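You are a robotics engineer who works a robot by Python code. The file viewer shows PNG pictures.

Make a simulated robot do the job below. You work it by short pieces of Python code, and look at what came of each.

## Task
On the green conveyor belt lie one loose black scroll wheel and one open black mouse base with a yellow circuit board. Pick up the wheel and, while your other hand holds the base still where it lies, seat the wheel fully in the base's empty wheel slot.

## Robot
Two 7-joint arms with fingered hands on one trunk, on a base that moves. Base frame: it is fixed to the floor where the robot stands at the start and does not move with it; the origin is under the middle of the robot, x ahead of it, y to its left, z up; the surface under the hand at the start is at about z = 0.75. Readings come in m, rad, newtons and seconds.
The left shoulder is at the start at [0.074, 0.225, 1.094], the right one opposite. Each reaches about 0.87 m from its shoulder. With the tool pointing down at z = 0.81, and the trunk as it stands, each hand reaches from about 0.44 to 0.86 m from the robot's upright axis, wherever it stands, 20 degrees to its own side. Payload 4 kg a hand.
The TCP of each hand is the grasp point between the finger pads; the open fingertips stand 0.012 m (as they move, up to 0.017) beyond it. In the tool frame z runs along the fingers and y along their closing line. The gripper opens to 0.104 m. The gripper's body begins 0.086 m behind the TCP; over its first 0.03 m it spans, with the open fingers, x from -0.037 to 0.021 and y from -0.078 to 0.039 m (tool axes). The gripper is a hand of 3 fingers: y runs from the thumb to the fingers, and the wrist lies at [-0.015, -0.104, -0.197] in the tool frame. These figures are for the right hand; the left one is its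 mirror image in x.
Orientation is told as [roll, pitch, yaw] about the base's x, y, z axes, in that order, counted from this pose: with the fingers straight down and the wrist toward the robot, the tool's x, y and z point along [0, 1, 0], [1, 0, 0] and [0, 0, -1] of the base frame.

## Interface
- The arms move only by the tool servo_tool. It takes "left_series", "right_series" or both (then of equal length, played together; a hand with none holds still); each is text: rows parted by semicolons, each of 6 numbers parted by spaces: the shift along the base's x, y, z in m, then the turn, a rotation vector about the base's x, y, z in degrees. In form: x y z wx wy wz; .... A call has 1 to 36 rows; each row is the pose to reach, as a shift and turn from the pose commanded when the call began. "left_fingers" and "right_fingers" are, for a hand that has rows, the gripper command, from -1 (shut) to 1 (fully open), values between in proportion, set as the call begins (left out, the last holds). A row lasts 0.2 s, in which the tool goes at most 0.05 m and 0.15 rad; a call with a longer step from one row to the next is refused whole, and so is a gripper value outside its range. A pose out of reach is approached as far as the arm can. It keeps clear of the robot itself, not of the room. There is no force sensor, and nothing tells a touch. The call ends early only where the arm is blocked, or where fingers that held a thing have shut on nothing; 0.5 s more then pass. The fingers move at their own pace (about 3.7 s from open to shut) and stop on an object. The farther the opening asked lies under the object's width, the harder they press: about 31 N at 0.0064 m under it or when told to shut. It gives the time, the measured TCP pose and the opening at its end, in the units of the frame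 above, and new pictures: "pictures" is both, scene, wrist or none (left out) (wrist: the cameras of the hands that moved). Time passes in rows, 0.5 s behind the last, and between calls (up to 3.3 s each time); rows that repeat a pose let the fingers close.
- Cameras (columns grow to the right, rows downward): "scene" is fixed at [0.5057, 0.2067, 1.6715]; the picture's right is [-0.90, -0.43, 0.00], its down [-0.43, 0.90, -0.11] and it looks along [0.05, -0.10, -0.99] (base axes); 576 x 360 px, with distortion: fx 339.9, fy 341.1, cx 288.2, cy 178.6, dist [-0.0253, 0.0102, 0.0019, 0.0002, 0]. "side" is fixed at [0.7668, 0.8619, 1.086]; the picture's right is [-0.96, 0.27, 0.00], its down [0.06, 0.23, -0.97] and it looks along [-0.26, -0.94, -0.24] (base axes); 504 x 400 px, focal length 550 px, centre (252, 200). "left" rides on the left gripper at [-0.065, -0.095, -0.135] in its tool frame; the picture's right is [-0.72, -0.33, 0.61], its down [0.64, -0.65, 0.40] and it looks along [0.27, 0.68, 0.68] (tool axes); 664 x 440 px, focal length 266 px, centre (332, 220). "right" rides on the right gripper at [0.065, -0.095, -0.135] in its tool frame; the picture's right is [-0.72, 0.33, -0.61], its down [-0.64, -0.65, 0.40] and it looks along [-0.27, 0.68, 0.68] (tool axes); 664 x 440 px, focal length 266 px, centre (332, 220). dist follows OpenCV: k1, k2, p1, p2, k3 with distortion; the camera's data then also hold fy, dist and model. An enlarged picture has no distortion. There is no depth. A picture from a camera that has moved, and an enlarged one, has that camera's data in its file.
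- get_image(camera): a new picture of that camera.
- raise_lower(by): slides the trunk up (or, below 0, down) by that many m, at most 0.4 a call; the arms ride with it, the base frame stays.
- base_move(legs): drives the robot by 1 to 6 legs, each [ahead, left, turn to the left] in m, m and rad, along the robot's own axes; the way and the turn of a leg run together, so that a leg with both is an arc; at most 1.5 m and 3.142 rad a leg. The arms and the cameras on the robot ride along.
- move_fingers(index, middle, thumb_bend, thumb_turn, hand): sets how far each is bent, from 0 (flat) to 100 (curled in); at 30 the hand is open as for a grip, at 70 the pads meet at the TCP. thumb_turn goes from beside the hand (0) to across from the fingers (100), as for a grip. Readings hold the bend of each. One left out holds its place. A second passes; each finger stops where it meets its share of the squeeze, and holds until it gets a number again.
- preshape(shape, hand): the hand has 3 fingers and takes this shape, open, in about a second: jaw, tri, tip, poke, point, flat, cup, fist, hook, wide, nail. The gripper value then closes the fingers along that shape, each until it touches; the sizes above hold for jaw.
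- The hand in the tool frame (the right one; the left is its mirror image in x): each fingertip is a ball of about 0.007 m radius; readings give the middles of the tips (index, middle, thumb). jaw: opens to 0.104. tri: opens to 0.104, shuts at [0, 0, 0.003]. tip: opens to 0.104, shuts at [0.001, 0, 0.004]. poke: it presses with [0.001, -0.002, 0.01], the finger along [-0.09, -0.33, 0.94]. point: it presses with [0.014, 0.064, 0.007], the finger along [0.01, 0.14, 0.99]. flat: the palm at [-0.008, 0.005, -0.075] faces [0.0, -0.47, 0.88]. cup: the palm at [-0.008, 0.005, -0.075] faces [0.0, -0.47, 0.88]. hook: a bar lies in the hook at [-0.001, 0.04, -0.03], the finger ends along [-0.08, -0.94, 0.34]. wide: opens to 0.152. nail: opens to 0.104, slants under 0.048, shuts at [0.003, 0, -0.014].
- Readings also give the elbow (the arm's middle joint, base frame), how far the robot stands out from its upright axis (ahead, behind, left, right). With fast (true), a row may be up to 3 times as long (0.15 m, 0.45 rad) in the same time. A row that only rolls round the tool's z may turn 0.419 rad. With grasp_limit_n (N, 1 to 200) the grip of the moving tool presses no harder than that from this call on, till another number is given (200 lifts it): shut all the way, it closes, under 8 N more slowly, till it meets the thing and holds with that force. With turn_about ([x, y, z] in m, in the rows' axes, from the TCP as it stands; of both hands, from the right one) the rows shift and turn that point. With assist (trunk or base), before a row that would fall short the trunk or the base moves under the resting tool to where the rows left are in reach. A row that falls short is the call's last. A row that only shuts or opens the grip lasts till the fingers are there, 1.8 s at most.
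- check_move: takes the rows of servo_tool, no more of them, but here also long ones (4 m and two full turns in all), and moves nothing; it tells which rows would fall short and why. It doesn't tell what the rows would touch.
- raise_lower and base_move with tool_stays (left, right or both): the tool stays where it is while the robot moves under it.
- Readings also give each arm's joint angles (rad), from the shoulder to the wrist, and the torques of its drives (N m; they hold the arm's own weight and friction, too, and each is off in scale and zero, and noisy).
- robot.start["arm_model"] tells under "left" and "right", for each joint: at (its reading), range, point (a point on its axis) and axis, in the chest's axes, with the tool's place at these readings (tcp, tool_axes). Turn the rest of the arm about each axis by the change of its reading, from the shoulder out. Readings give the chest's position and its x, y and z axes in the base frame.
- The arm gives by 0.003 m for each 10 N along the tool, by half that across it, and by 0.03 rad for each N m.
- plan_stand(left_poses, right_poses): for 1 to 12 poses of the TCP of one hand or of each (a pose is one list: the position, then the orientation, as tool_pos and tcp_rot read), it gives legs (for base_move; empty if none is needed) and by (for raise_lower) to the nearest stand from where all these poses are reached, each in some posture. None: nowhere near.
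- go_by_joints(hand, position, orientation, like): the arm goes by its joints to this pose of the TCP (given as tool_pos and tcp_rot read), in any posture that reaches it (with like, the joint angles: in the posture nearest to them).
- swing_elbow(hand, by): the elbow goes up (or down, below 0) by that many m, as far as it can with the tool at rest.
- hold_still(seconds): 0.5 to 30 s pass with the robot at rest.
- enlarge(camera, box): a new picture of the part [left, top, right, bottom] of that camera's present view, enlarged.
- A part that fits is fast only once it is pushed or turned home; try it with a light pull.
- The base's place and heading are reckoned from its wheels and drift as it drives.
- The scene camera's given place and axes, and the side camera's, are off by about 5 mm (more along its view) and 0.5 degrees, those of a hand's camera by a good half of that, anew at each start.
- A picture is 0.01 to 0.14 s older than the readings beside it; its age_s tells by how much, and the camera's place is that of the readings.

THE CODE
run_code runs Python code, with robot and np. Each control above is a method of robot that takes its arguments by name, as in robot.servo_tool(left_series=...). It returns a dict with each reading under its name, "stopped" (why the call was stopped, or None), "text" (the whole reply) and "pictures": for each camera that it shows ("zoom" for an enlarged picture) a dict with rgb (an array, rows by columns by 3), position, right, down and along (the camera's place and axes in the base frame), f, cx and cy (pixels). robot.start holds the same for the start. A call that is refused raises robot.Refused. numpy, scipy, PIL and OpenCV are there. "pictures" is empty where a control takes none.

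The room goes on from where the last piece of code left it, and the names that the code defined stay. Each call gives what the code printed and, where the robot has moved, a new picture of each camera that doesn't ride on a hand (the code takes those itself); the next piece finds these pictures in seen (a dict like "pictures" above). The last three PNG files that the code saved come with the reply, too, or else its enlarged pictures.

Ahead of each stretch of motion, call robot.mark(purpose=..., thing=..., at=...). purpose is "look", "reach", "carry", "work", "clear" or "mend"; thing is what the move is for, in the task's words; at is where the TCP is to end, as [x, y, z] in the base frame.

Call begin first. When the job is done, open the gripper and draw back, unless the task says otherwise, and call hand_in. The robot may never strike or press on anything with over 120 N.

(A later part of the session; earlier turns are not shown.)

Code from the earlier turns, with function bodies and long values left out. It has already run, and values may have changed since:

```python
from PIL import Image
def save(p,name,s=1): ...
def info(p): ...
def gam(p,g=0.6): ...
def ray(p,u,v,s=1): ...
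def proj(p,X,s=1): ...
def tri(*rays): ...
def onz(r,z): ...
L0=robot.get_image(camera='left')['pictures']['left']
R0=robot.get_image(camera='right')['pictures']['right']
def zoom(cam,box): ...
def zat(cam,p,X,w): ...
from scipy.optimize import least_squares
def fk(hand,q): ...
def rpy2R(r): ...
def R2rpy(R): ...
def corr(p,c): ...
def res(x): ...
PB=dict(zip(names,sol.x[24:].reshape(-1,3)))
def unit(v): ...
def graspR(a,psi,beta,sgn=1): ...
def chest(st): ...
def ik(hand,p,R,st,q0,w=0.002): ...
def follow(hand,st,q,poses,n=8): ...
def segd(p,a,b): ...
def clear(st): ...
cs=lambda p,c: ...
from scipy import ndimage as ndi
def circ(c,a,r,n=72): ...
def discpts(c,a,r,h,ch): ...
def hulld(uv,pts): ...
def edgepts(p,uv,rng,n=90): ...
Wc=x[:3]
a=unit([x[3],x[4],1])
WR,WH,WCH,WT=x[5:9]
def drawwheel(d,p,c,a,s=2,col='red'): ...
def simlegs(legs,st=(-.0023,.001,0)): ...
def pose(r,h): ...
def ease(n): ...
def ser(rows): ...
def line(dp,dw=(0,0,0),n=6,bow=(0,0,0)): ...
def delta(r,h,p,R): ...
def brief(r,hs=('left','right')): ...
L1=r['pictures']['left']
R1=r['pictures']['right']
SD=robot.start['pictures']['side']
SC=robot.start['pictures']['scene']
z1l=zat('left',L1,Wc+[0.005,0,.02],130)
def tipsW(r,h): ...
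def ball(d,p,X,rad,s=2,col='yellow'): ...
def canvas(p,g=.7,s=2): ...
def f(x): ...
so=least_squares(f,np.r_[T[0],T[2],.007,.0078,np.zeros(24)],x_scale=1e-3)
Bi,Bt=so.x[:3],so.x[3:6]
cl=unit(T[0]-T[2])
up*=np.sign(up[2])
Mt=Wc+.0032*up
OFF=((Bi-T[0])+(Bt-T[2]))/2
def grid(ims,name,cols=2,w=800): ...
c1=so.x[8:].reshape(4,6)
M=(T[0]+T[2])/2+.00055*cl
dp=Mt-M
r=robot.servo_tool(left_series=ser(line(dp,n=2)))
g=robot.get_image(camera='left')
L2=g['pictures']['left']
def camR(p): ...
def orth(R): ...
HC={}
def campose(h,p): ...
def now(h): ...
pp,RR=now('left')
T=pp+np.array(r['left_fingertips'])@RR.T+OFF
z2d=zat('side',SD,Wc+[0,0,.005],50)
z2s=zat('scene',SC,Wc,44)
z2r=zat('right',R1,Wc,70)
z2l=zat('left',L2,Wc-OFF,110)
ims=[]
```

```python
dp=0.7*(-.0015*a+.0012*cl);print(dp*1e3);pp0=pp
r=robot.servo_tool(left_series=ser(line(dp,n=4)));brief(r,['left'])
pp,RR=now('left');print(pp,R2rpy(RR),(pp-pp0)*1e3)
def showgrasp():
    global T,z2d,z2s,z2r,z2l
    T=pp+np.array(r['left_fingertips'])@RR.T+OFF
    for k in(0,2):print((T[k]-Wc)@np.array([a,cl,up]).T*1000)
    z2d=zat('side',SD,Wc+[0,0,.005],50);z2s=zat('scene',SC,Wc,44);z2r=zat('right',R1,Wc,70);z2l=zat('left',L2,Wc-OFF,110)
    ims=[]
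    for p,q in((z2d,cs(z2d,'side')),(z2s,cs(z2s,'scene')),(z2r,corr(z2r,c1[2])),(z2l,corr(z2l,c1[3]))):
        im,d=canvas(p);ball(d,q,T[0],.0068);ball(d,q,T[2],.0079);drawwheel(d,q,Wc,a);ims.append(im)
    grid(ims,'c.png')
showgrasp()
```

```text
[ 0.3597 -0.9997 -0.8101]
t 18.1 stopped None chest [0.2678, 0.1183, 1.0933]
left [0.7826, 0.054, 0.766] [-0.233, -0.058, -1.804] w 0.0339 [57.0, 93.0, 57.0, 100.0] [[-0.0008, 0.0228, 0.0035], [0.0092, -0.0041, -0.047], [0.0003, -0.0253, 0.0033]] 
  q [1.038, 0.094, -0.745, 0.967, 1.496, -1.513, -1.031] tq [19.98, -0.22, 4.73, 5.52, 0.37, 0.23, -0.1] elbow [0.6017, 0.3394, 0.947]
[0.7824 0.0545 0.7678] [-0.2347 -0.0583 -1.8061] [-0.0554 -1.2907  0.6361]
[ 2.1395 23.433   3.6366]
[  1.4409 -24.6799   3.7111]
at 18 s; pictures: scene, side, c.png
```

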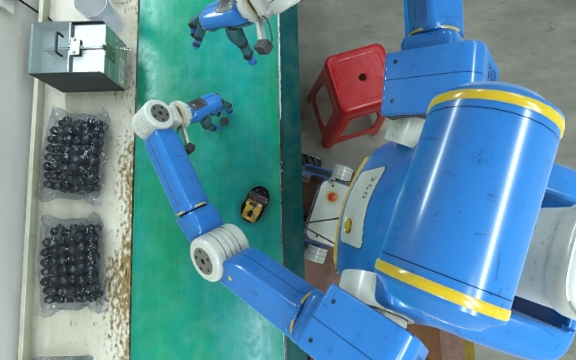

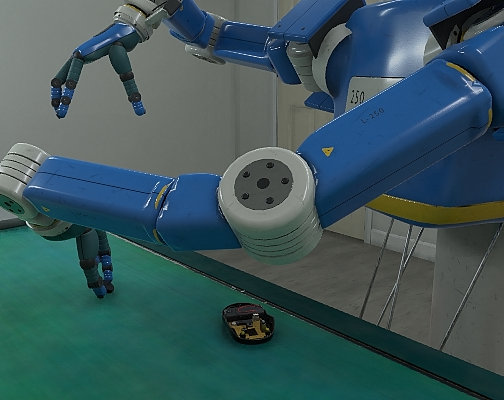

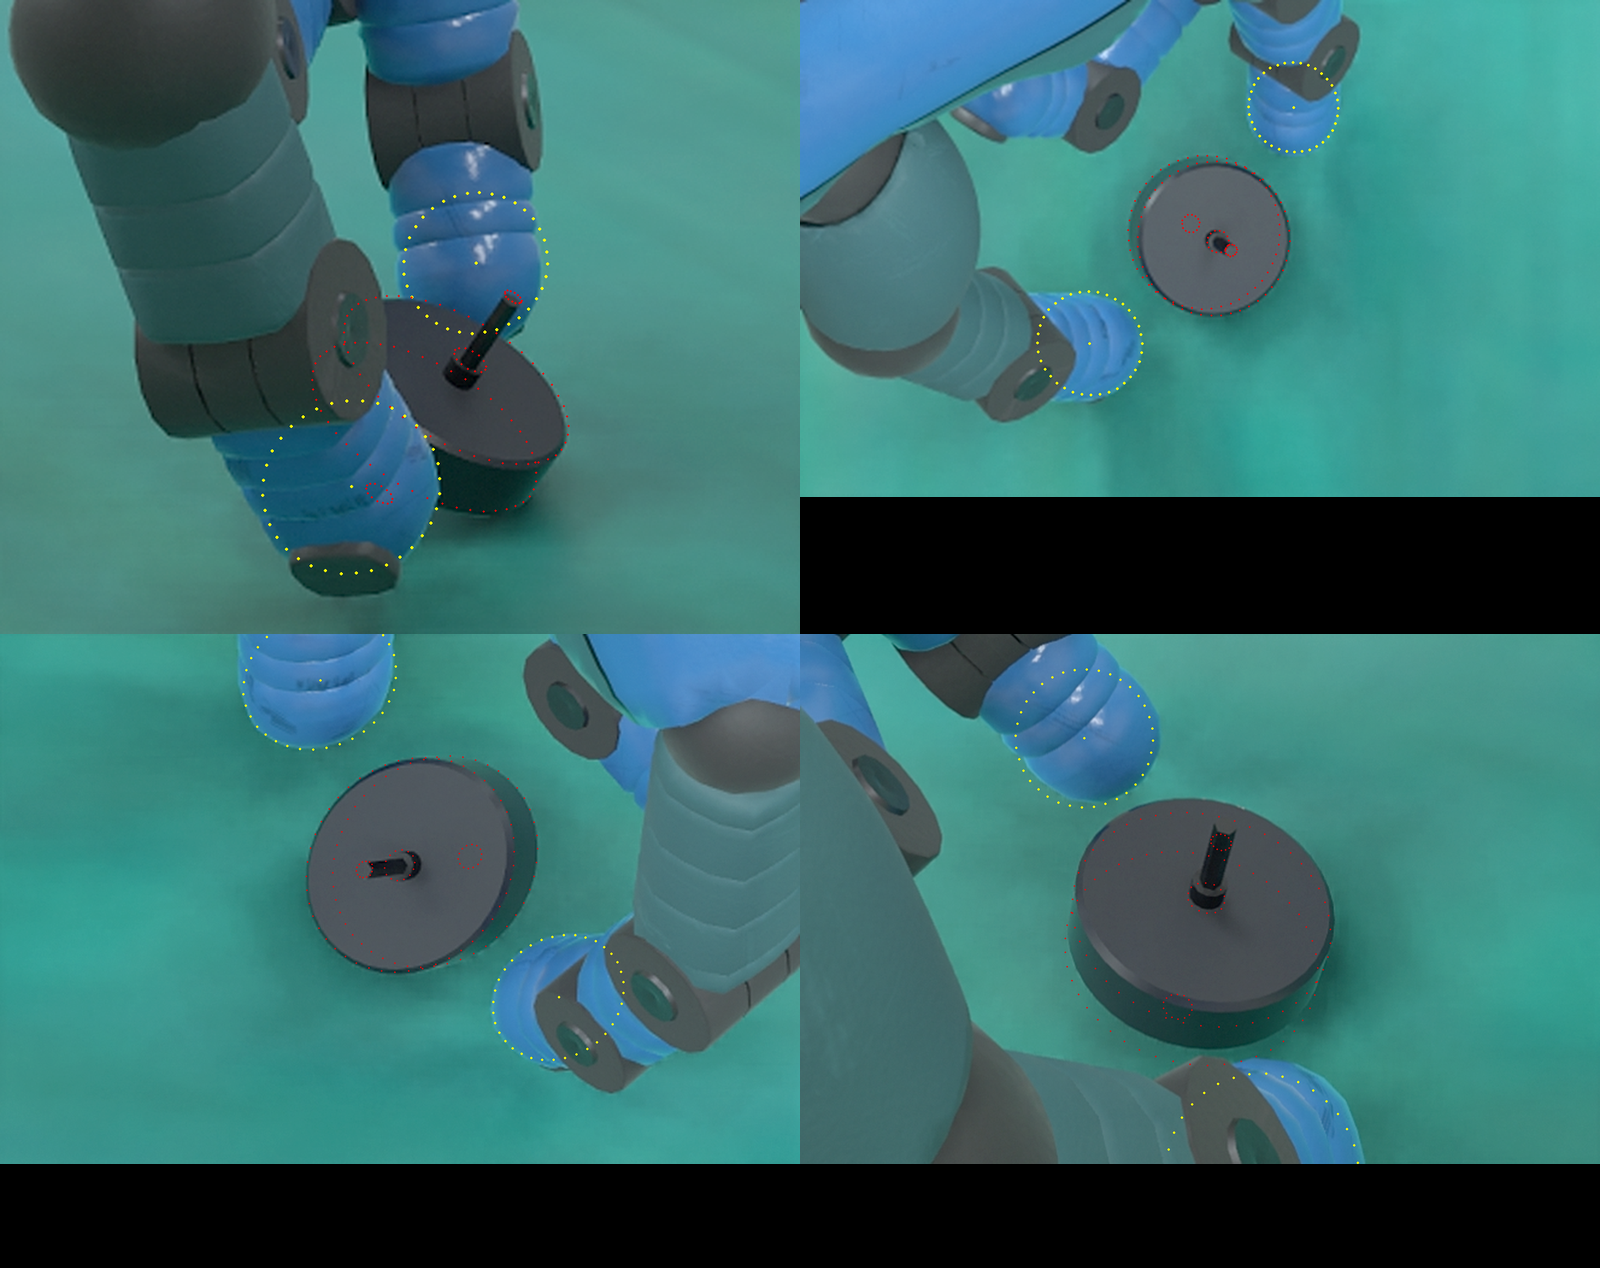

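```python
r=robot.servo_tool(left_series=ser([np.zeros(6)]*3),left_fingers=-1,grasp_limit_n=7);brief(r,['left'])
showgrasp()
```

```text
t 19.9 stopped None chest [0.2677, 0.1184, 1.0933]
left [0.7825, 0.0542, 0.7661] [-0.233, -0.058, -1.804] w 0.0173 [63.0, 98.0, 62.0, 100.0] [[0.0004, 0.0149, 0.0043], [0.0082, -0.0036, -0.0547], [-0.0006, -0.0191, 0.0027]] 
  q [1.038, 0.094, -0.745, 0.967, 1.496, -1.513, -1.031] tq [19.32, 0.18, 4.62, 5.5, 0.3, 0.19, -0.11] elbow [0.6017, 0.3394, 0.947]
[ 0.7096 15.513   3.7042]
[  2.5134 -18.465    3.665 ]
at 20 s; pictures: scene, side, c.png
```

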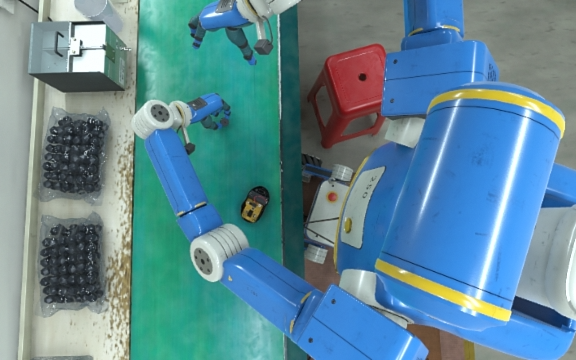

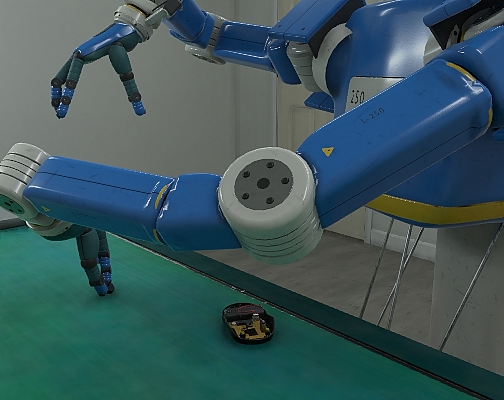

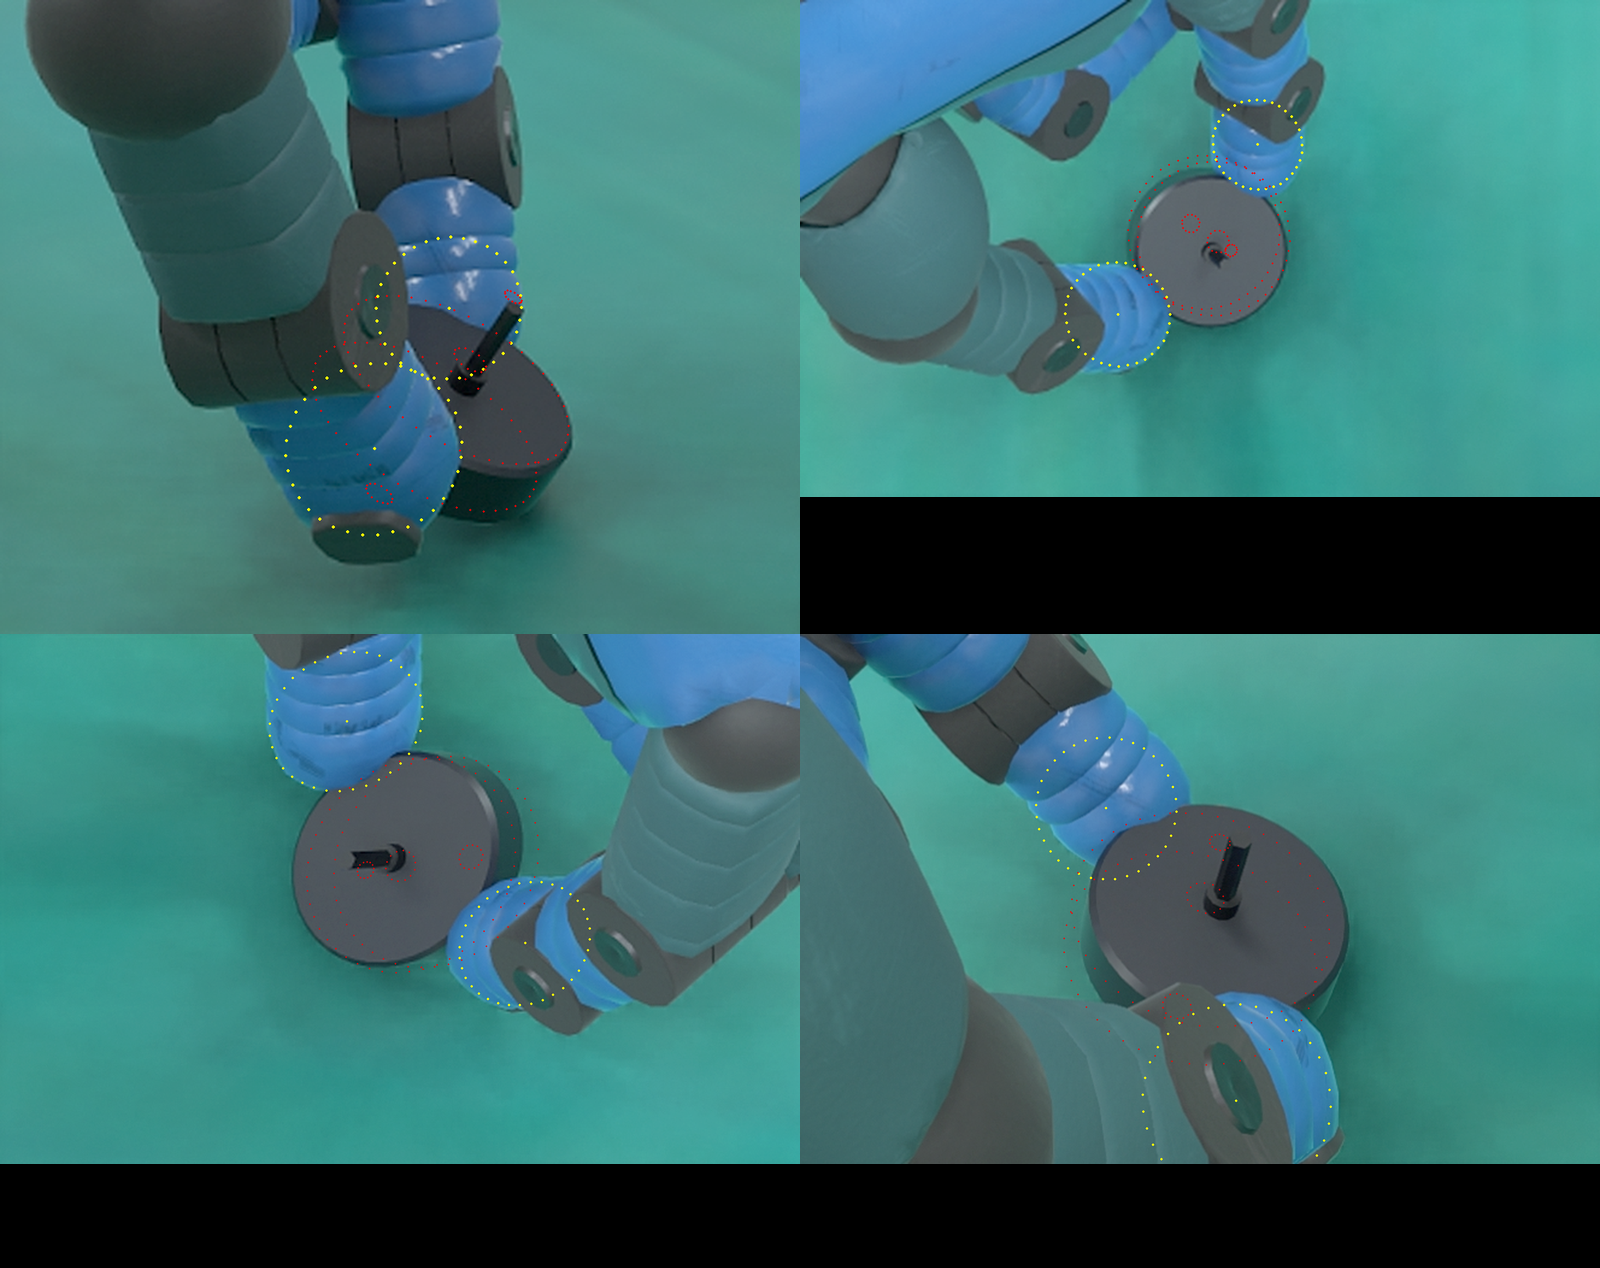

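```python
BOXL=[285,225,395,298]
g0=zoom('left',BOXL)
robot.mark(purpose='carry',thing='scroll wheel',at=[0.597,0.249,0.80])
r=robot.servo_tool(left_series=ser(line([0,0.005,.06],n=9)));brief(r,['left'])
g1=zoom('left',BOXL)
pp,RR=pose(r,'left')
z3d=zat('side',SD,pp+OFF,60);z3s=zat('scene',SC,pp+OFF,50)
grid([canvas(p)[0] for p in(g0,g1,z3d,z3s)],'c.png')
```

```text
t 22.1 stopped None chest [0.2678, 0.1184, 1.0933]
left [0.7822, 0.0602, 0.8256] [-0.233, -0.058, -1.804] w 0.0173 [63.0, 100.0, 62.0, 100.0] [[0.0004, 0.0149, 0.0043], [0.008, -0.0028, -0.0581], [-0.0006, -0.0191, 0.0027]] 
  q [1.084, 0.138, -0.695, 1.082, 1.524, -1.588, -0.916] tq [20.4, 1.34, 5.28, 5.53, 0.38, 0.23, -0.11] elbow [0.608, 0.3535, 0.9627]
at 22 s; pictures: scene, side, c.png
```

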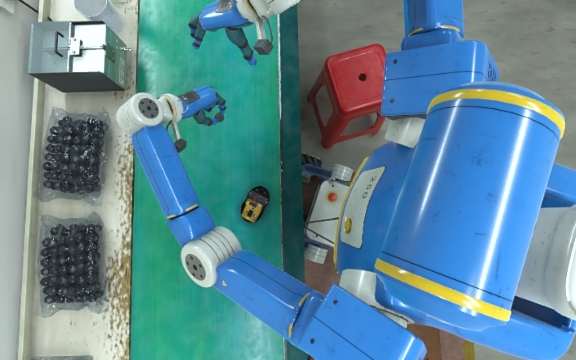

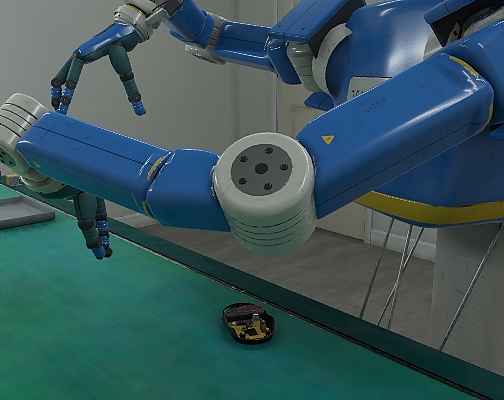

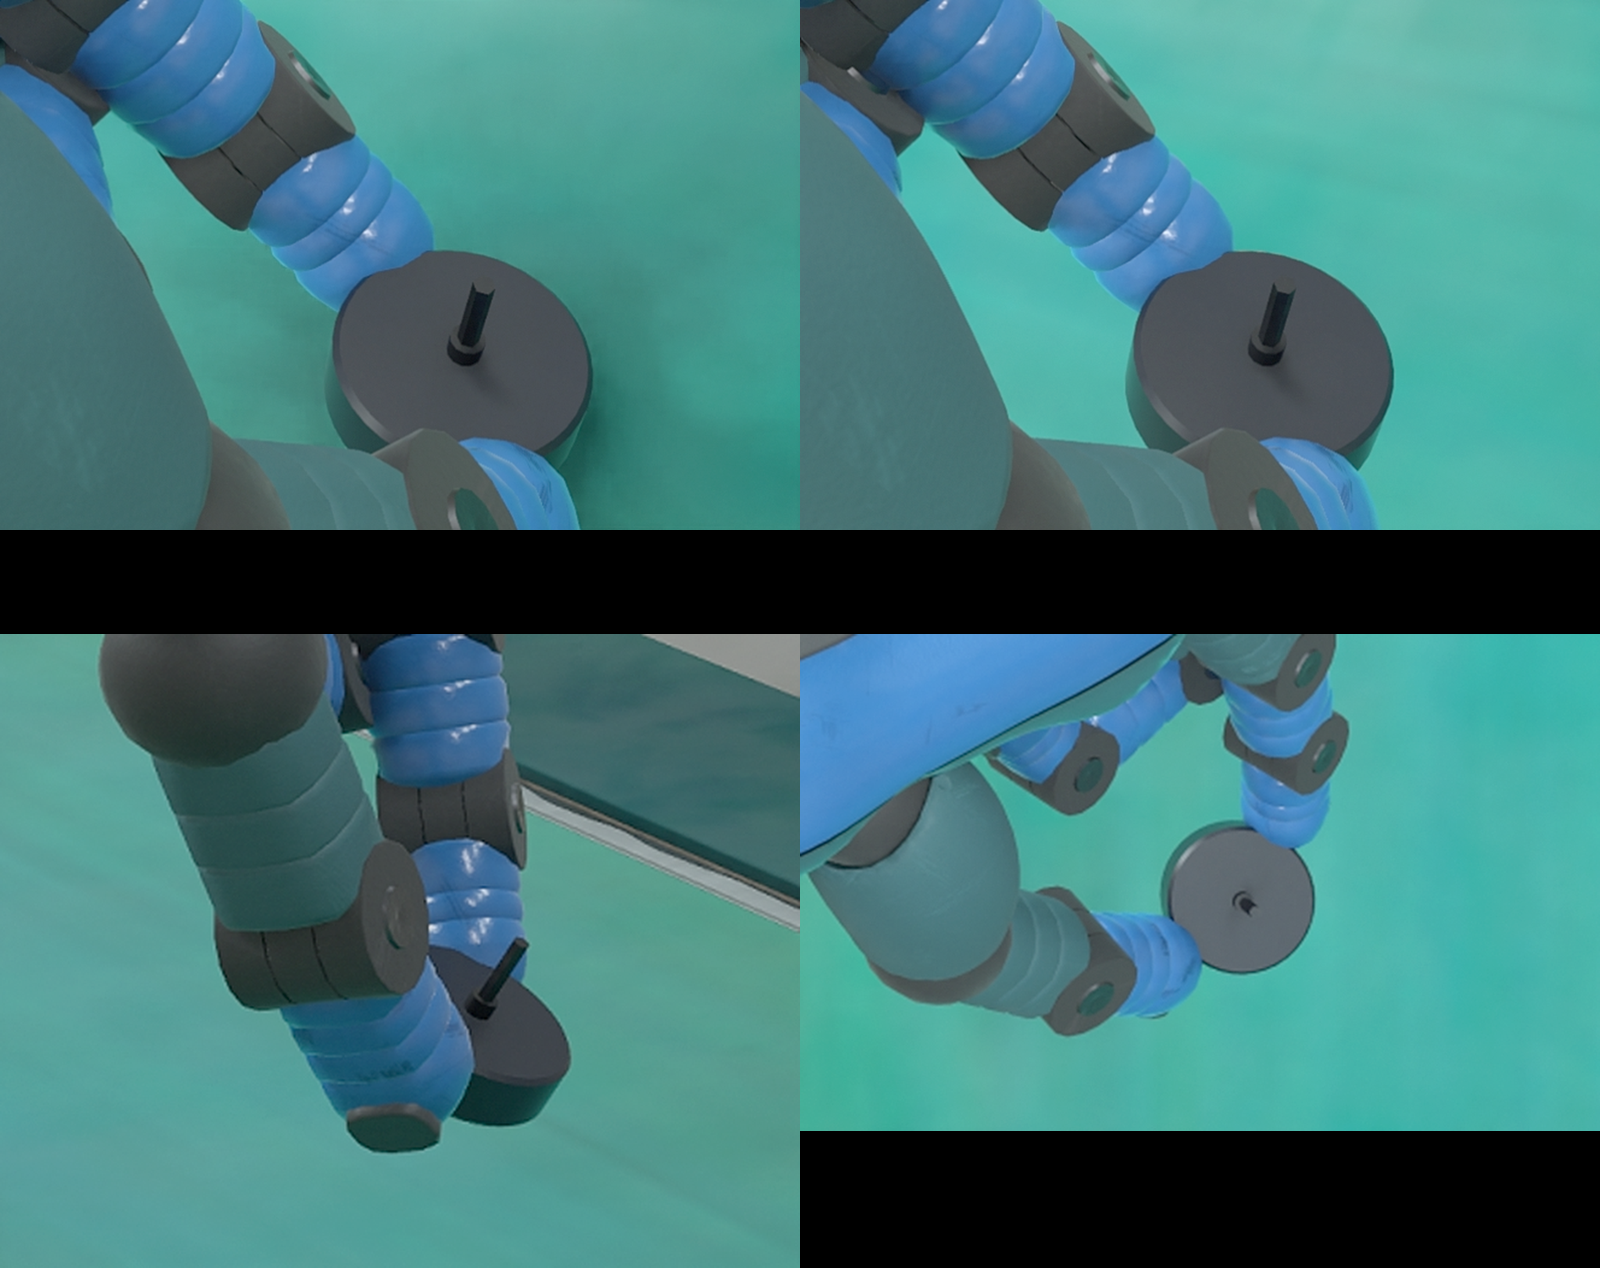

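```python
def toolcam(h,p):
    q=dict(p);q['position']=HC[h][0];q['right'],q['down'],q['along']=HC[h][1].T;return q
def greenedges(p,c,a,rng):
    uv=proj(p,discpts(c,a,WR,WH,WCH));E=edgepts(p,uv,rng,140);cen=uv.mean(0);keep=[]
    g=ndi.gaussian_filter(p['rgb'].astype(float),(1,1,0));H,W=g.shape[:2]
    for e in E:
        n=unit(e-cen);o=e+n*4;i=e-n*4
        if not(0<=o[0]<W-1 and 0<=o[1]<H-1):continue
        co=g[int(round(o[1])),int(round(o[0]))];ci=g[int(round(i[1])),int(round(i[0]))]
        if co[1]>co[2] and co[1]-co[0]>35 and co[1]>ci[1]+35 and ci[2]<110:keep.append(e)
    return np.array(keep)
def fitwheel(vs,c,a,rngs=(10,5,3)):
    # vs: list of (picture, tip_uv2x or None, use_edges)
    for rng in rngs:
        e1=unit(np.cross(a,[.3,.5,.8]));e2=np.cross(a,e1);Es=[greenedges(p,c,a,rng) for p,_ in vs]
        def f(x):
            cc=c+x[:3]*1e-3;aa=unit(a+(e1*x[3]+e2*x[4])*.05);rr=[]
            for (p,tp),E in zip(vs,Es):
                if len(E):rr+=list(hulld(proj(p,discpts(cc,aa,WR,WH,WCH)),E))
                if tp is not None: rr+=list((proj(p,cc+aa*WT,2)[0]-tp)/2)*8
            return np.array(rr)
        so=least_squares(f,np.zeros(5),loss='soft_l1',f_scale=.5);x=so.x
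        c=c+x[:3]*1e-3;a=unit(a+(e1*x[3]+e2*x[4])*.05)
    print([len(E) for E in Es],np.median(abs(so.fun)),so.fun[-2:]);return c,a
tl=toolcam('left',g1);a_t=RR.T@a
o,d=ray(tl,466*1.66,353*1.66,2);c_t=o+d*.1765-a_t*WH;print(c_t)
c_t,a_t=fitwheel([(tl,(483*1.66,285*1.66))],c_t,a_t);print(c_t*1e3,a_t,RR@a_t)
ft=np.array(r['left_fingertips']);cl_t=unit(ft[0]-ft[2]);up_t=unit(np.cross(a_t,cl_t));up_t*=-np.sign(up_t[2])
for k in(0,2):print((ft[k]-c_t)@np.array([a_t,np.cross(up_t,a_t),up_t]).T*1e3)
qd,qs=cs(z3d,'side'),cs(z3s,'scene')
tp=tri(ray(qd,521*1.26,(942-634)*1.26,2),ray(qs,(1252-800)*1.44,(910-634)*1.44,2));print(tp)
cw,aw=fitwheel([(qd,(521*1.26,(942-634)*1.26)),(qs,((1252-800)*1.44,(910-634)*1.44))],tp[0]-RR@a_t*WT,RR@a_t);print(cw,aw,RR.T@aw,RR.T@(cw-pp-OFF)*1e3)
im,d=canvas(g1);drawwheel(d,tl,c_t,a_t);ball(d,tl,ft[0],.0068);ball(d,tl,ft[2],.0079);im.save('a.png')
ims=[]
for p,q in((z3d,qd),(z3s,qs)):
    im,d=canvas(p);drawwheel(d,q,cw,aw)
    for k,rad in((0,.0068),(2,.0079)):ball(d,q,cw+RR@(ft[k]-c_t),rad)
    ims.append(im)
ims[0].save('b.png');ims[1].save('c.png')
```

```text
[-0.0014 -0.0032  0.0064]
[78] 0.18882161050566992 [ 0.1395 -0.0284]
[-0.9556 -2.2279  7.3852] [-0.7354 -0.0253 -0.6772] [-0.5271  0.2005  0.8258]
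[ 0.6599 17.1013  3.4398]
[  3.3375 -16.8456   3.4398]
(array([0.7663, 0.0651, 0.8332]), [np.float64(0.00018544519350186838), np.float64(0.00018544519350184688)])
[59, 101] 0.23973838163684036 [1.896  0.3007]
[0.7731 0.0623 0.822 ] [-0.5215  0.194   0.8309] [-0.7297 -0.0199 -0.6835] [-2.2679 -1.2607  6.5455]
at 22 s; pictures: a.png, b.png, c.png
```

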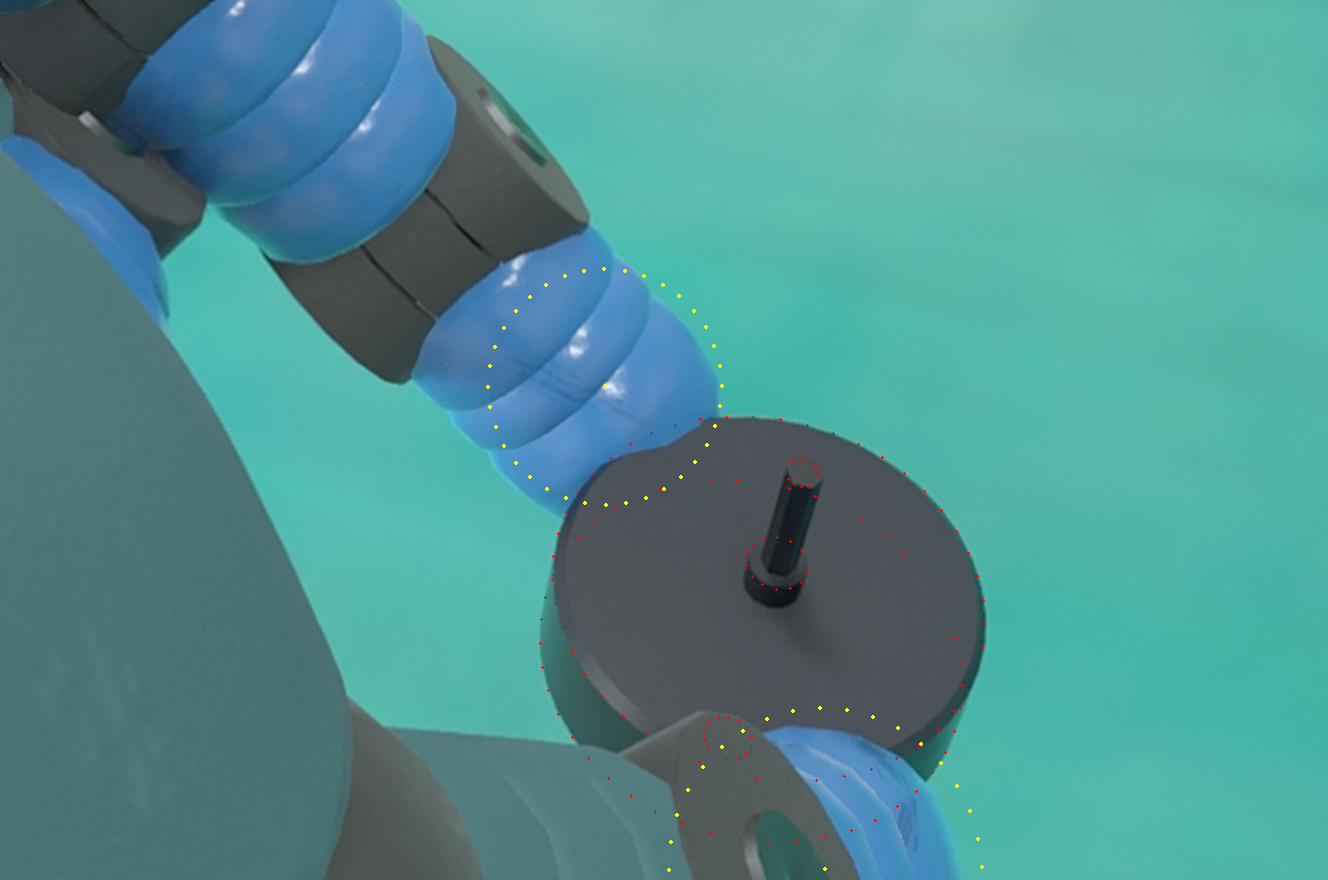

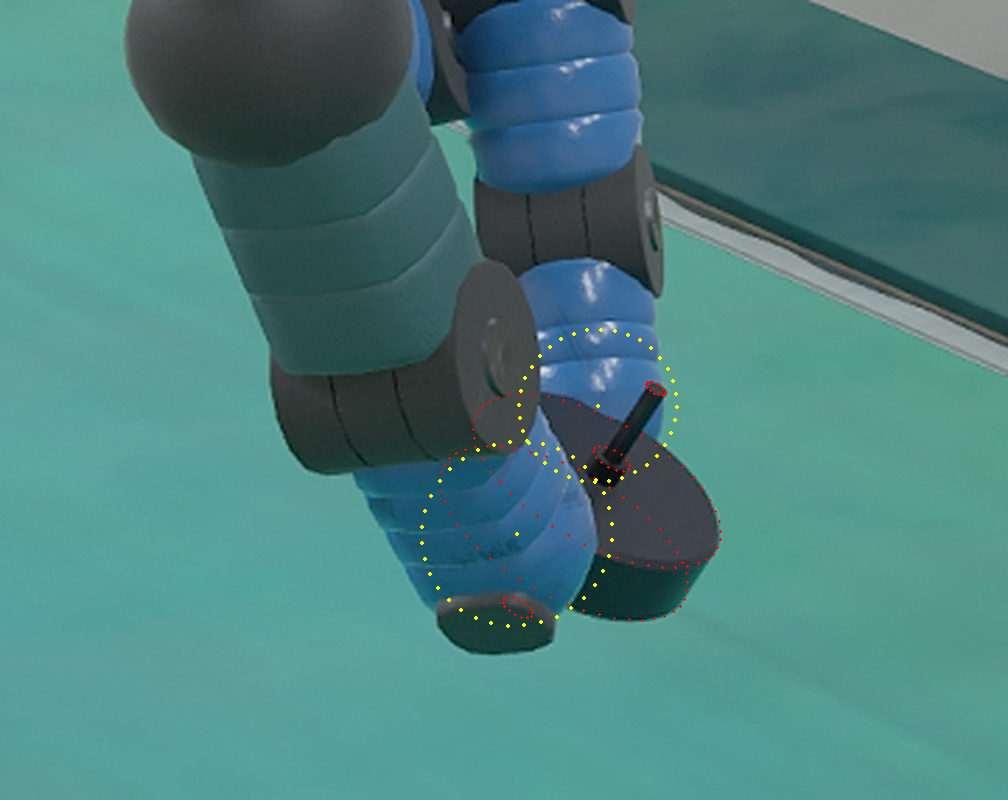

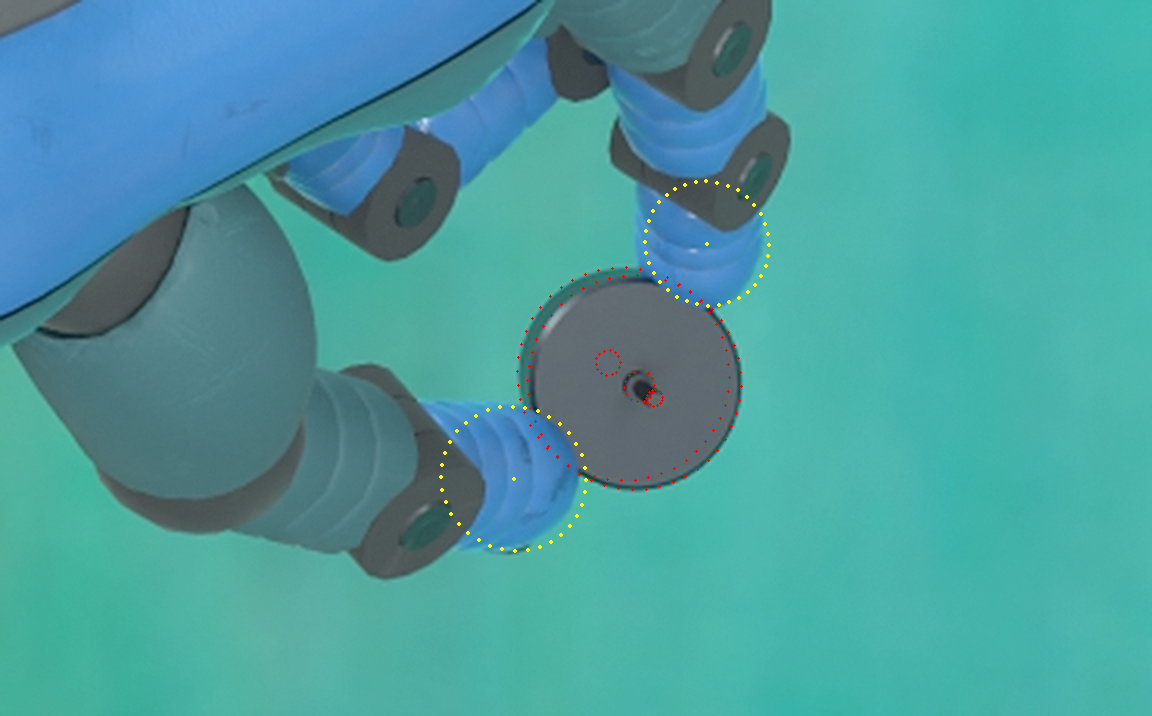

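```python
c_t=np.array([-.0018,-.002,.007]);a_t=unit([-.732,-.022,-.681])
# mouse frame
ex=unit((PB['btnL']-PB['btnR'])*[1,1,0]);print(ex,unit(PB['cutFL']-PB['cutBL']),unit(PB['cutFR']-PB['cutBR']),unit((PB['btnL']+PB['btnR']-PB['rp1']-PB['rp2'])*[1,1,0]))
ex=unit([1,-.0135,0]);ez=np.array([0,0,1.]);ey=np.cross(ez,ex)
def finalR(ex,gam_deg,a_t):
    c=unit(cl_t-a_t*(cl_t@a_t));A=np.stack([a_t,c,np.cross(a_t,c)],1)
    g=np.radians(gam_deg);e_y=np.cross(ez,ex);cw=-e_y*np.cos(g)+ez*np.sin(g);B=np.stack([-ex,cw,np.cross(-ex,cw)],1);return B@A.T
Rf=finalR(ex,1.5,a_t);print(R2rpy(Rf))
st0=tuple(r['robot x, y, heading']);print(st0)
for leg in([-.165,-.025,0],[-.165,-.015,.08],[-.13,-.015,.04]):
    o=simlegs([leg],st0);st=tuple(o[-1])+(0,);print(leg,np.round(st,3),np.min([clear(t) for t in o],0))
    for q,e,m,pts in follow('left',st,np.array(r['left_joint angles']),[(np.array([.6,.249,.769])-Rf@c_t,Rf)]): print('  L',np.round(q,2),round(e,4),round(m,2),'elbow',np.round(pts[3],3),'wrist',np.round(pts[5],3))
    for rr in([.7,0,0],[.6,0,0],[.6,0,.08],[.6,-.1,0]):
        for q,e,m,pts in follow('right',st,np.array(r['right_joint angles']),[(np.array([.597,.198,.766]),rpy2R(rr))]): print('  R',rr,np.round(q,2),round(e,4),round(m,2),'elbow',np.round(pts[3],3),'wrist',np.round(pts[5],3))
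```

```text
[ 0.9999 -0.0114  0.    ] [ 0.0098  0.9999 -0.0026] [ 0.0182  0.9998 -0.0004] [0.0132 0.9999 0.    ]
[ 0.7484 -0.0406 -1.5623]
(0.2586, 0.1179, 0.116)
[-0.165, -0.025, 0] [0.098 0.074 0.116 0.   ] [0.0474 0.0279 0.2264]
  L [ 0.24  0.86 -0.5   2.11  1.06 -0.79 -1.18] 0.0 0.4 elbow [0.213 0.542 0.885] wrist [0.472 0.357 0.926]
  R [0.7, 0, 0] [ 0.7   0.63 -1.08  1.99 -2.86  1.01 -1.31] 0.0074 0.0 elbow [ 0.435 -0.256  0.9  ] wrist [0.501 0.058 0.913]
  R [0.6, 0, 0] [ 0.96  0.67 -1.34  2.   -2.86  1.08 -1.07] 0.0004 0.0 elbow [ 0.483 -0.244  0.963] wrist [0.493 0.074 0.921]
  R [0.6, 0, 0.08] [ 0.76  0.62 -1.11  1.99 -2.82  1.05 -1.39] 0.0 0.04 elbow [ 0.448 -0.25   0.912] wrist [0.503 0.066 0.92 ]
  R [0.6, -0.1, 0] [ 1.44  0.64 -1.81  2.01 -2.86  1.03 -0.59] 0.0149 0.0 elbow [ 0.531 -0.189  1.086] wrist [0.485 0.085 0.924]
[-0.165, -0.015, 0.08] [0.098 0.077 0.196 0.   ] [0.0662 0.0429 0.2263]
  L [ 0.34  0.78 -0.58  2.06  1.06 -0.83 -1.2 ] 0.0 0.46 elbow [0.21  0.536 0.876] wrist [0.472 0.357 0.926]
  R [0.7, 0, 0] [ 0.56  0.68 -0.95  2.06 -2.86  1.04 -1.39] 0.0099 0.0 elbow [ 0.431 -0.255  0.884] wrist [0.504 0.057 0.914]
  R [0.6, 0, 0] [ 0.98  0.79 -1.38  2.07 -2.86  1.08 -0.98] 0.0033 0.0 elbow [ 0.506 -0.24   0.985] wrist [0.496 0.075 0.923]
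  R [0.6, 0, 0.08] [ 0.68  0.71 -1.05  2.06 -2.85  1.08 -1.38] 0.0 0.01 elbow [ 0.455 -0.251  0.909] wrist [0.503 0.066 0.92 ]
  R [0.6, -0.1, 0] [ 1.4   0.75 -1.8   2.08 -2.86  1.07 -0.59] 0.0185 0.0 elbow [ 0.546 -0.186  1.086] wrist [0.487 0.088 0.928]
[-0.13, -0.015, 0.04] [0.132 0.085 0.156 0.   ] [0.061  0.0422 0.2252]
  L [ 0.22  0.85 -0.56  2.2   0.98 -0.81 -1.11] 0.0 0.32 elbow [0.223 0.554 0.88 ] wrist [0.473 0.357 0.926]
  R [0.7, 0, 0] [ 0.56  0.67 -0.99  2.13 -2.86  1.08 -1.38] 0.0156 0.0 elbow [ 0.449 -0.258  0.881] wrist [0.511 0.055 0.918]
  R [0.6, 0, 0] [ 1.12  0.77 -1.54  2.14 -2.86  1.12 -0.83] 0.0079 0.0 elbow [ 0.546 -0.228  1.015] wrist [0.499 0.078 0.928]
  R [0.6, 0, 0.08] [ 0.77  0.73 -1.19  2.13 -2.86  1.1  -1.26] 0.0039 0.0 elbow [ 0.493 -0.255  0.929] wrist [0.507 0.066 0.923]
  R [0.6, -0.1, 0] [ 2.06  0.17 -2.43  2.13 -2.86  1.07  0.39] 0.0184 0.0 elbow [0.525 0.023 1.225] wrist [0.468 0.096 0.917]
at 22 s; pictures: none, as the robot has not moved
```

```python
for leg in([-.2,-.035,.04],[-.21,-.045,.02],[-.22,-.055,.0]):
    o=simlegs([leg],st0);st=tuple(o[-1])+(0,);print(leg,np.round(st,3),np.min([clear(t) for t in o],0))
    for q,e,m,pts in follow('left',st,np.array(r['left_joint angles']),[(np.array([.6,.249,.769])-Rf@c_t,Rf)]): print('  L',np.round(q,2),round(e,4),round(m,2),'elbow',np.round(pts[3],3),'wrist',np.round(pts[5],3))
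    for rr in([.6,.03,.18],[.52,.03,.18]):
        for q,e,m,pts in follow('right',st,np.array(r['right_joint angles']),[(np.array([.597,.198,.766]),rpy2R(rr))]): print('  R',rr,np.round(q,2),round(e,4),round(m,2),'elbow',np.round(pts[3],3),'wrist',np.round(pts[5],3))
```

```text
[-0.2, -0.035, 0.04] [0.065 0.056 0.156 0.   ] [0.0498 0.0375 0.2277]
  L [ 0.34  0.8  -0.52  1.96  1.17 -0.82 -1.3 ] 0.0 0.55 elbow [0.196 0.516 0.883] wrist [0.472 0.357 0.926]
  R [0.6, 0.03, 0.18] [ 0.8   0.63 -1.06  1.85 -2.64  0.93 -1.57] 0.0 0.22 elbow [ 0.437 -0.252  0.923] wrist [0.521 0.058 0.923]
  R [0.52, 0.03, 0.18] [ 0.87  0.63 -1.12  1.85 -2.63  1.   -1.54] 0.0 0.23 elbow [ 0.451 -0.243  0.94 ] wrist [0.519 0.071 0.933]
[-0.21, -0.045, 0.02] [0.056 0.047 0.136 0.   ] [0.042  0.0373 0.2281]
  L [ 0.33  0.81 -0.48  1.94  1.21 -0.82 -1.34] 0.0 0.58 elbow [0.192 0.508 0.886] wrist [0.472 0.357 0.926]
  R [0.6, 0.03, 0.18] [ 0.85  0.59 -1.09  1.78 -2.62  0.91 -1.58] 0.0 0.25 elbow [ 0.432 -0.25   0.928] wrist [0.521 0.058 0.923]
  R [0.52, 0.03, 0.18] [ 0.92  0.58 -1.14  1.78 -2.61  0.98 -1.56] 0.0 0.26 elbow [ 0.444 -0.242  0.944] wrist [0.519 0.071 0.933]
[-0.22, -0.055, 0.0] [0.046 0.038 0.116 0.   ] [0.0353 0.0374 0.2285]
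  L [ 0.32  0.83 -0.45  1.91  1.25 -0.82 -1.38] 0.0 0.6 elbow [0.187 0.5   0.888] wrist [0.472 0.357 0.926]
  R [0.6, 0.03, 0.18] [ 0.89  0.54 -1.11  1.71 -2.59  0.89 -1.59] 0.0 0.27 elbow [ 0.425 -0.248  0.932] wrist [0.521 0.058 0.923]
  R [0.52, 0.03, 0.18] [ 0.96  0.53 -1.16  1.71 -2.58  0.95 -1.57] 0.0 0.28 elbow [ 0.437 -0.239  0.948] wrist [0.519 0.071 0.933]
at 22 s; pictures: none, as the robot has not moved
```

```python
hov=np.array([.5995,.249,.803])-Rf@c_t
robot.mark(purpose='carry',thing='scroll wheel',at=list(hov))
r=robot.base_move(legs=[[-.2,-.03,.04]]);print(r['stopped'],r['robot x, y, heading'])
r=robot.preshape(shape='tip',hand='right');brief(r)
Rh=rpy2R([.58,.03,.17]);hold=np.array([.5972,.2015,.7635])-Rh[:,2]*.003
dpl,dwl=delta(r,'left',hov,Rf);dpr,dwr=delta(r,'right',hold-Rh[:,2]*.045,Rh)
Ls=ser(line(dpl,dwl,14,(0,0,.025))+[np.r_[dpl,dwl]]*3);Rs=ser(line(dpr,dwr,17,(0,0,.02)))
c=robot.check_move(left_series=Ls,right_series=Rs);print(c['text'])
if c['text'].startswith('every row') and r['stopped'] is None and r['left_grip_width']>.014:
    r=robot.servo_tool(left_series=Ls,right_series=Rs,right_fingers=0.48,pictures='wrist');brief(r)
    L3=r['pictures']['left'];R3=r['pictures']['right'];grid([canvas(L3)[0],canvas(R3)[0]],'a.png')
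```

```text
None [0.0622, 0.059, 0.151]
t 25.3 stopped None chest [0.0645, 0.0594, 1.0951]
left [0.5874, 0.022, 0.8271] [-0.232, -0.059, -1.767] w 0.0181 [63.0, 100.0, 61.0, 100.0] [[0.0004, 0.0149, 0.0043], [0.0083, -0.0021, -0.0581], [0.0007, -0.0174, 0.0032]] 
  q [1.089, 0.131, -0.693, 1.045, 1.527, -1.585, -0.944] tq [20.23, 1.08, 5.1, 5.25, 0.36, 0.29, -0.13] elbow [0.4055, 0.3061, 0.9639]
right [0.5781, -0.0695, 1.0182] [0.207, -0.026, 0.154] w 0.098 [31.0, 92.0, 30.0, 97.0] [[0.0002, 0.0578, 0.0019], [-0.0098, -0.0032, -0.0448], [0.0002, -0.0584, 0.0024]] 
  q [0.949, 1.532, -0.56, 2.316, -1.784, 1.264, -1.977] tq [10.96, 8.48, 8.22, -2.77, -0.58, -0.21, 0.27] elbow [0.3408, -0.42, 1.1412]
every row is in reach
left fingertips at the last pose, as now bent (base frame): [[0.599, 0.232, 0.806], [0.562, 0.251, 0.856], [0.598, 0.265, 0.805]]
right fingertips at the last pose, as now bent (base frame): [[0.659, 0.187, 0.801], [0.606, 0.144, 0.838], [0.544, 0.167, 0.804]]
t 30.3 stopped None chest [0.0634, 0.0629, 1.096]
left [0.5955, 0.2487, 0.808] [0.75, -0.04, -1.563] w 0.0183 [63.0, 100.0, 62.0, 100.0] [[0.0004, 0.0149, 0.0043], [0.0083, -0.0021, -0.0581], [0.0007, -0.0174, 0.0032]] 
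  q [0.358, 0.742, -0.438, 1.998, 1.134, -0.935, -1.269] tq [12.82, 5.41, 5.77, 5.34, 0.11, 0.93, -0.13] elbow [0.1978, 0.5096, 0.8752]
right [0.6008, 0.1752, 0.805] [0.579, 0.028, 0.168] w 0.0764 [40.0, 93.0, 42.0, 100.0] [[0.0, 0.0447, 0.0043], [-0.0091, -0.0021, -0.047], [-0.0001, -0.0461, 0.0033]] 
  q [0.815, 0.721, -0.993, 1.937, -2.545, 1.0, -1.613] tq [14.57, 5.79, 8.49, 1.82, -0.56, -0.35, 0.21] elbow [0.432, -0.2704, 0.9436]
at 30 s; pictures: scene, side, a.png
```

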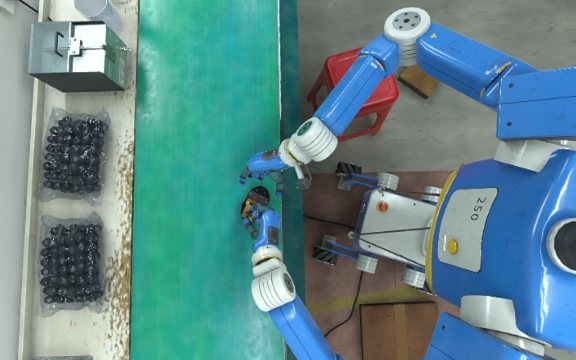

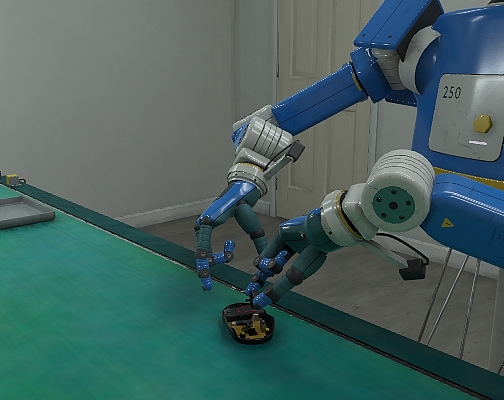

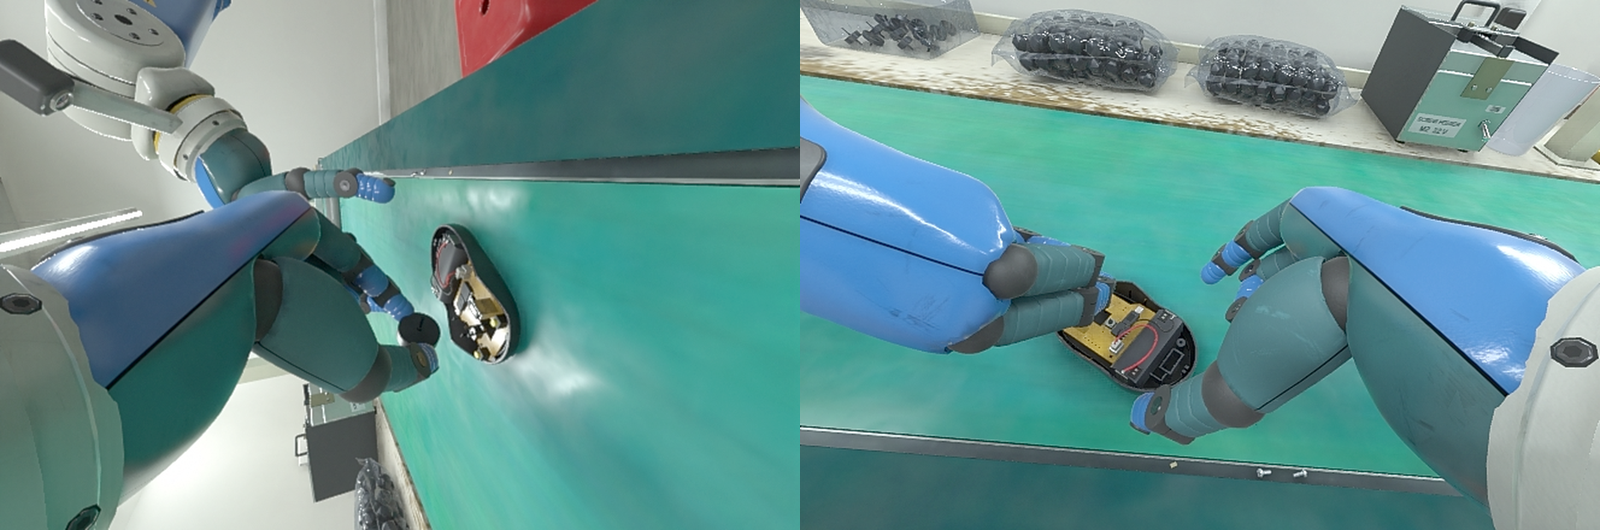

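```python
TR=tipsW(r,'right');TL=tipsW(r,'left')
z4s=zat('scene',SC,[.6,.21,.79],100);z4d=zat('side',SD,[.6,.21,.79],130);z4r=zat('right',R3,[.597,.21,.765],170)
for p,c,n in((z4d,'side','a'),(z4s,'scene','b')):
    im,d=canvas(p);q=cs(p,c)
    for T_ in(TR,TL):ball(d,q,T_[0],.0068);ball(d,q,T_[2],.0079)
    for k in PB:
        u,v=proj(q,PB[k],2)[0];d.ellipse([u-1.5,v-1.5,u+1.5,v+1.5],fill='red')
    im.save(n+'.png')
im,d=canvas(z4r)
for k in PB:
    u,v=proj(z4r,PB[k],2)[0];d.ellipse([u-2,v-2,u+2,v+2],fill='red');d.text((u+3,v),k,fill='red')
ball(d,z4r,TR[0],.0068);ball(d,z4r,TR[2],.0079);im.save('c.png')
```

```text
at 30 s; pictures: a.png, b.png, c.png
```

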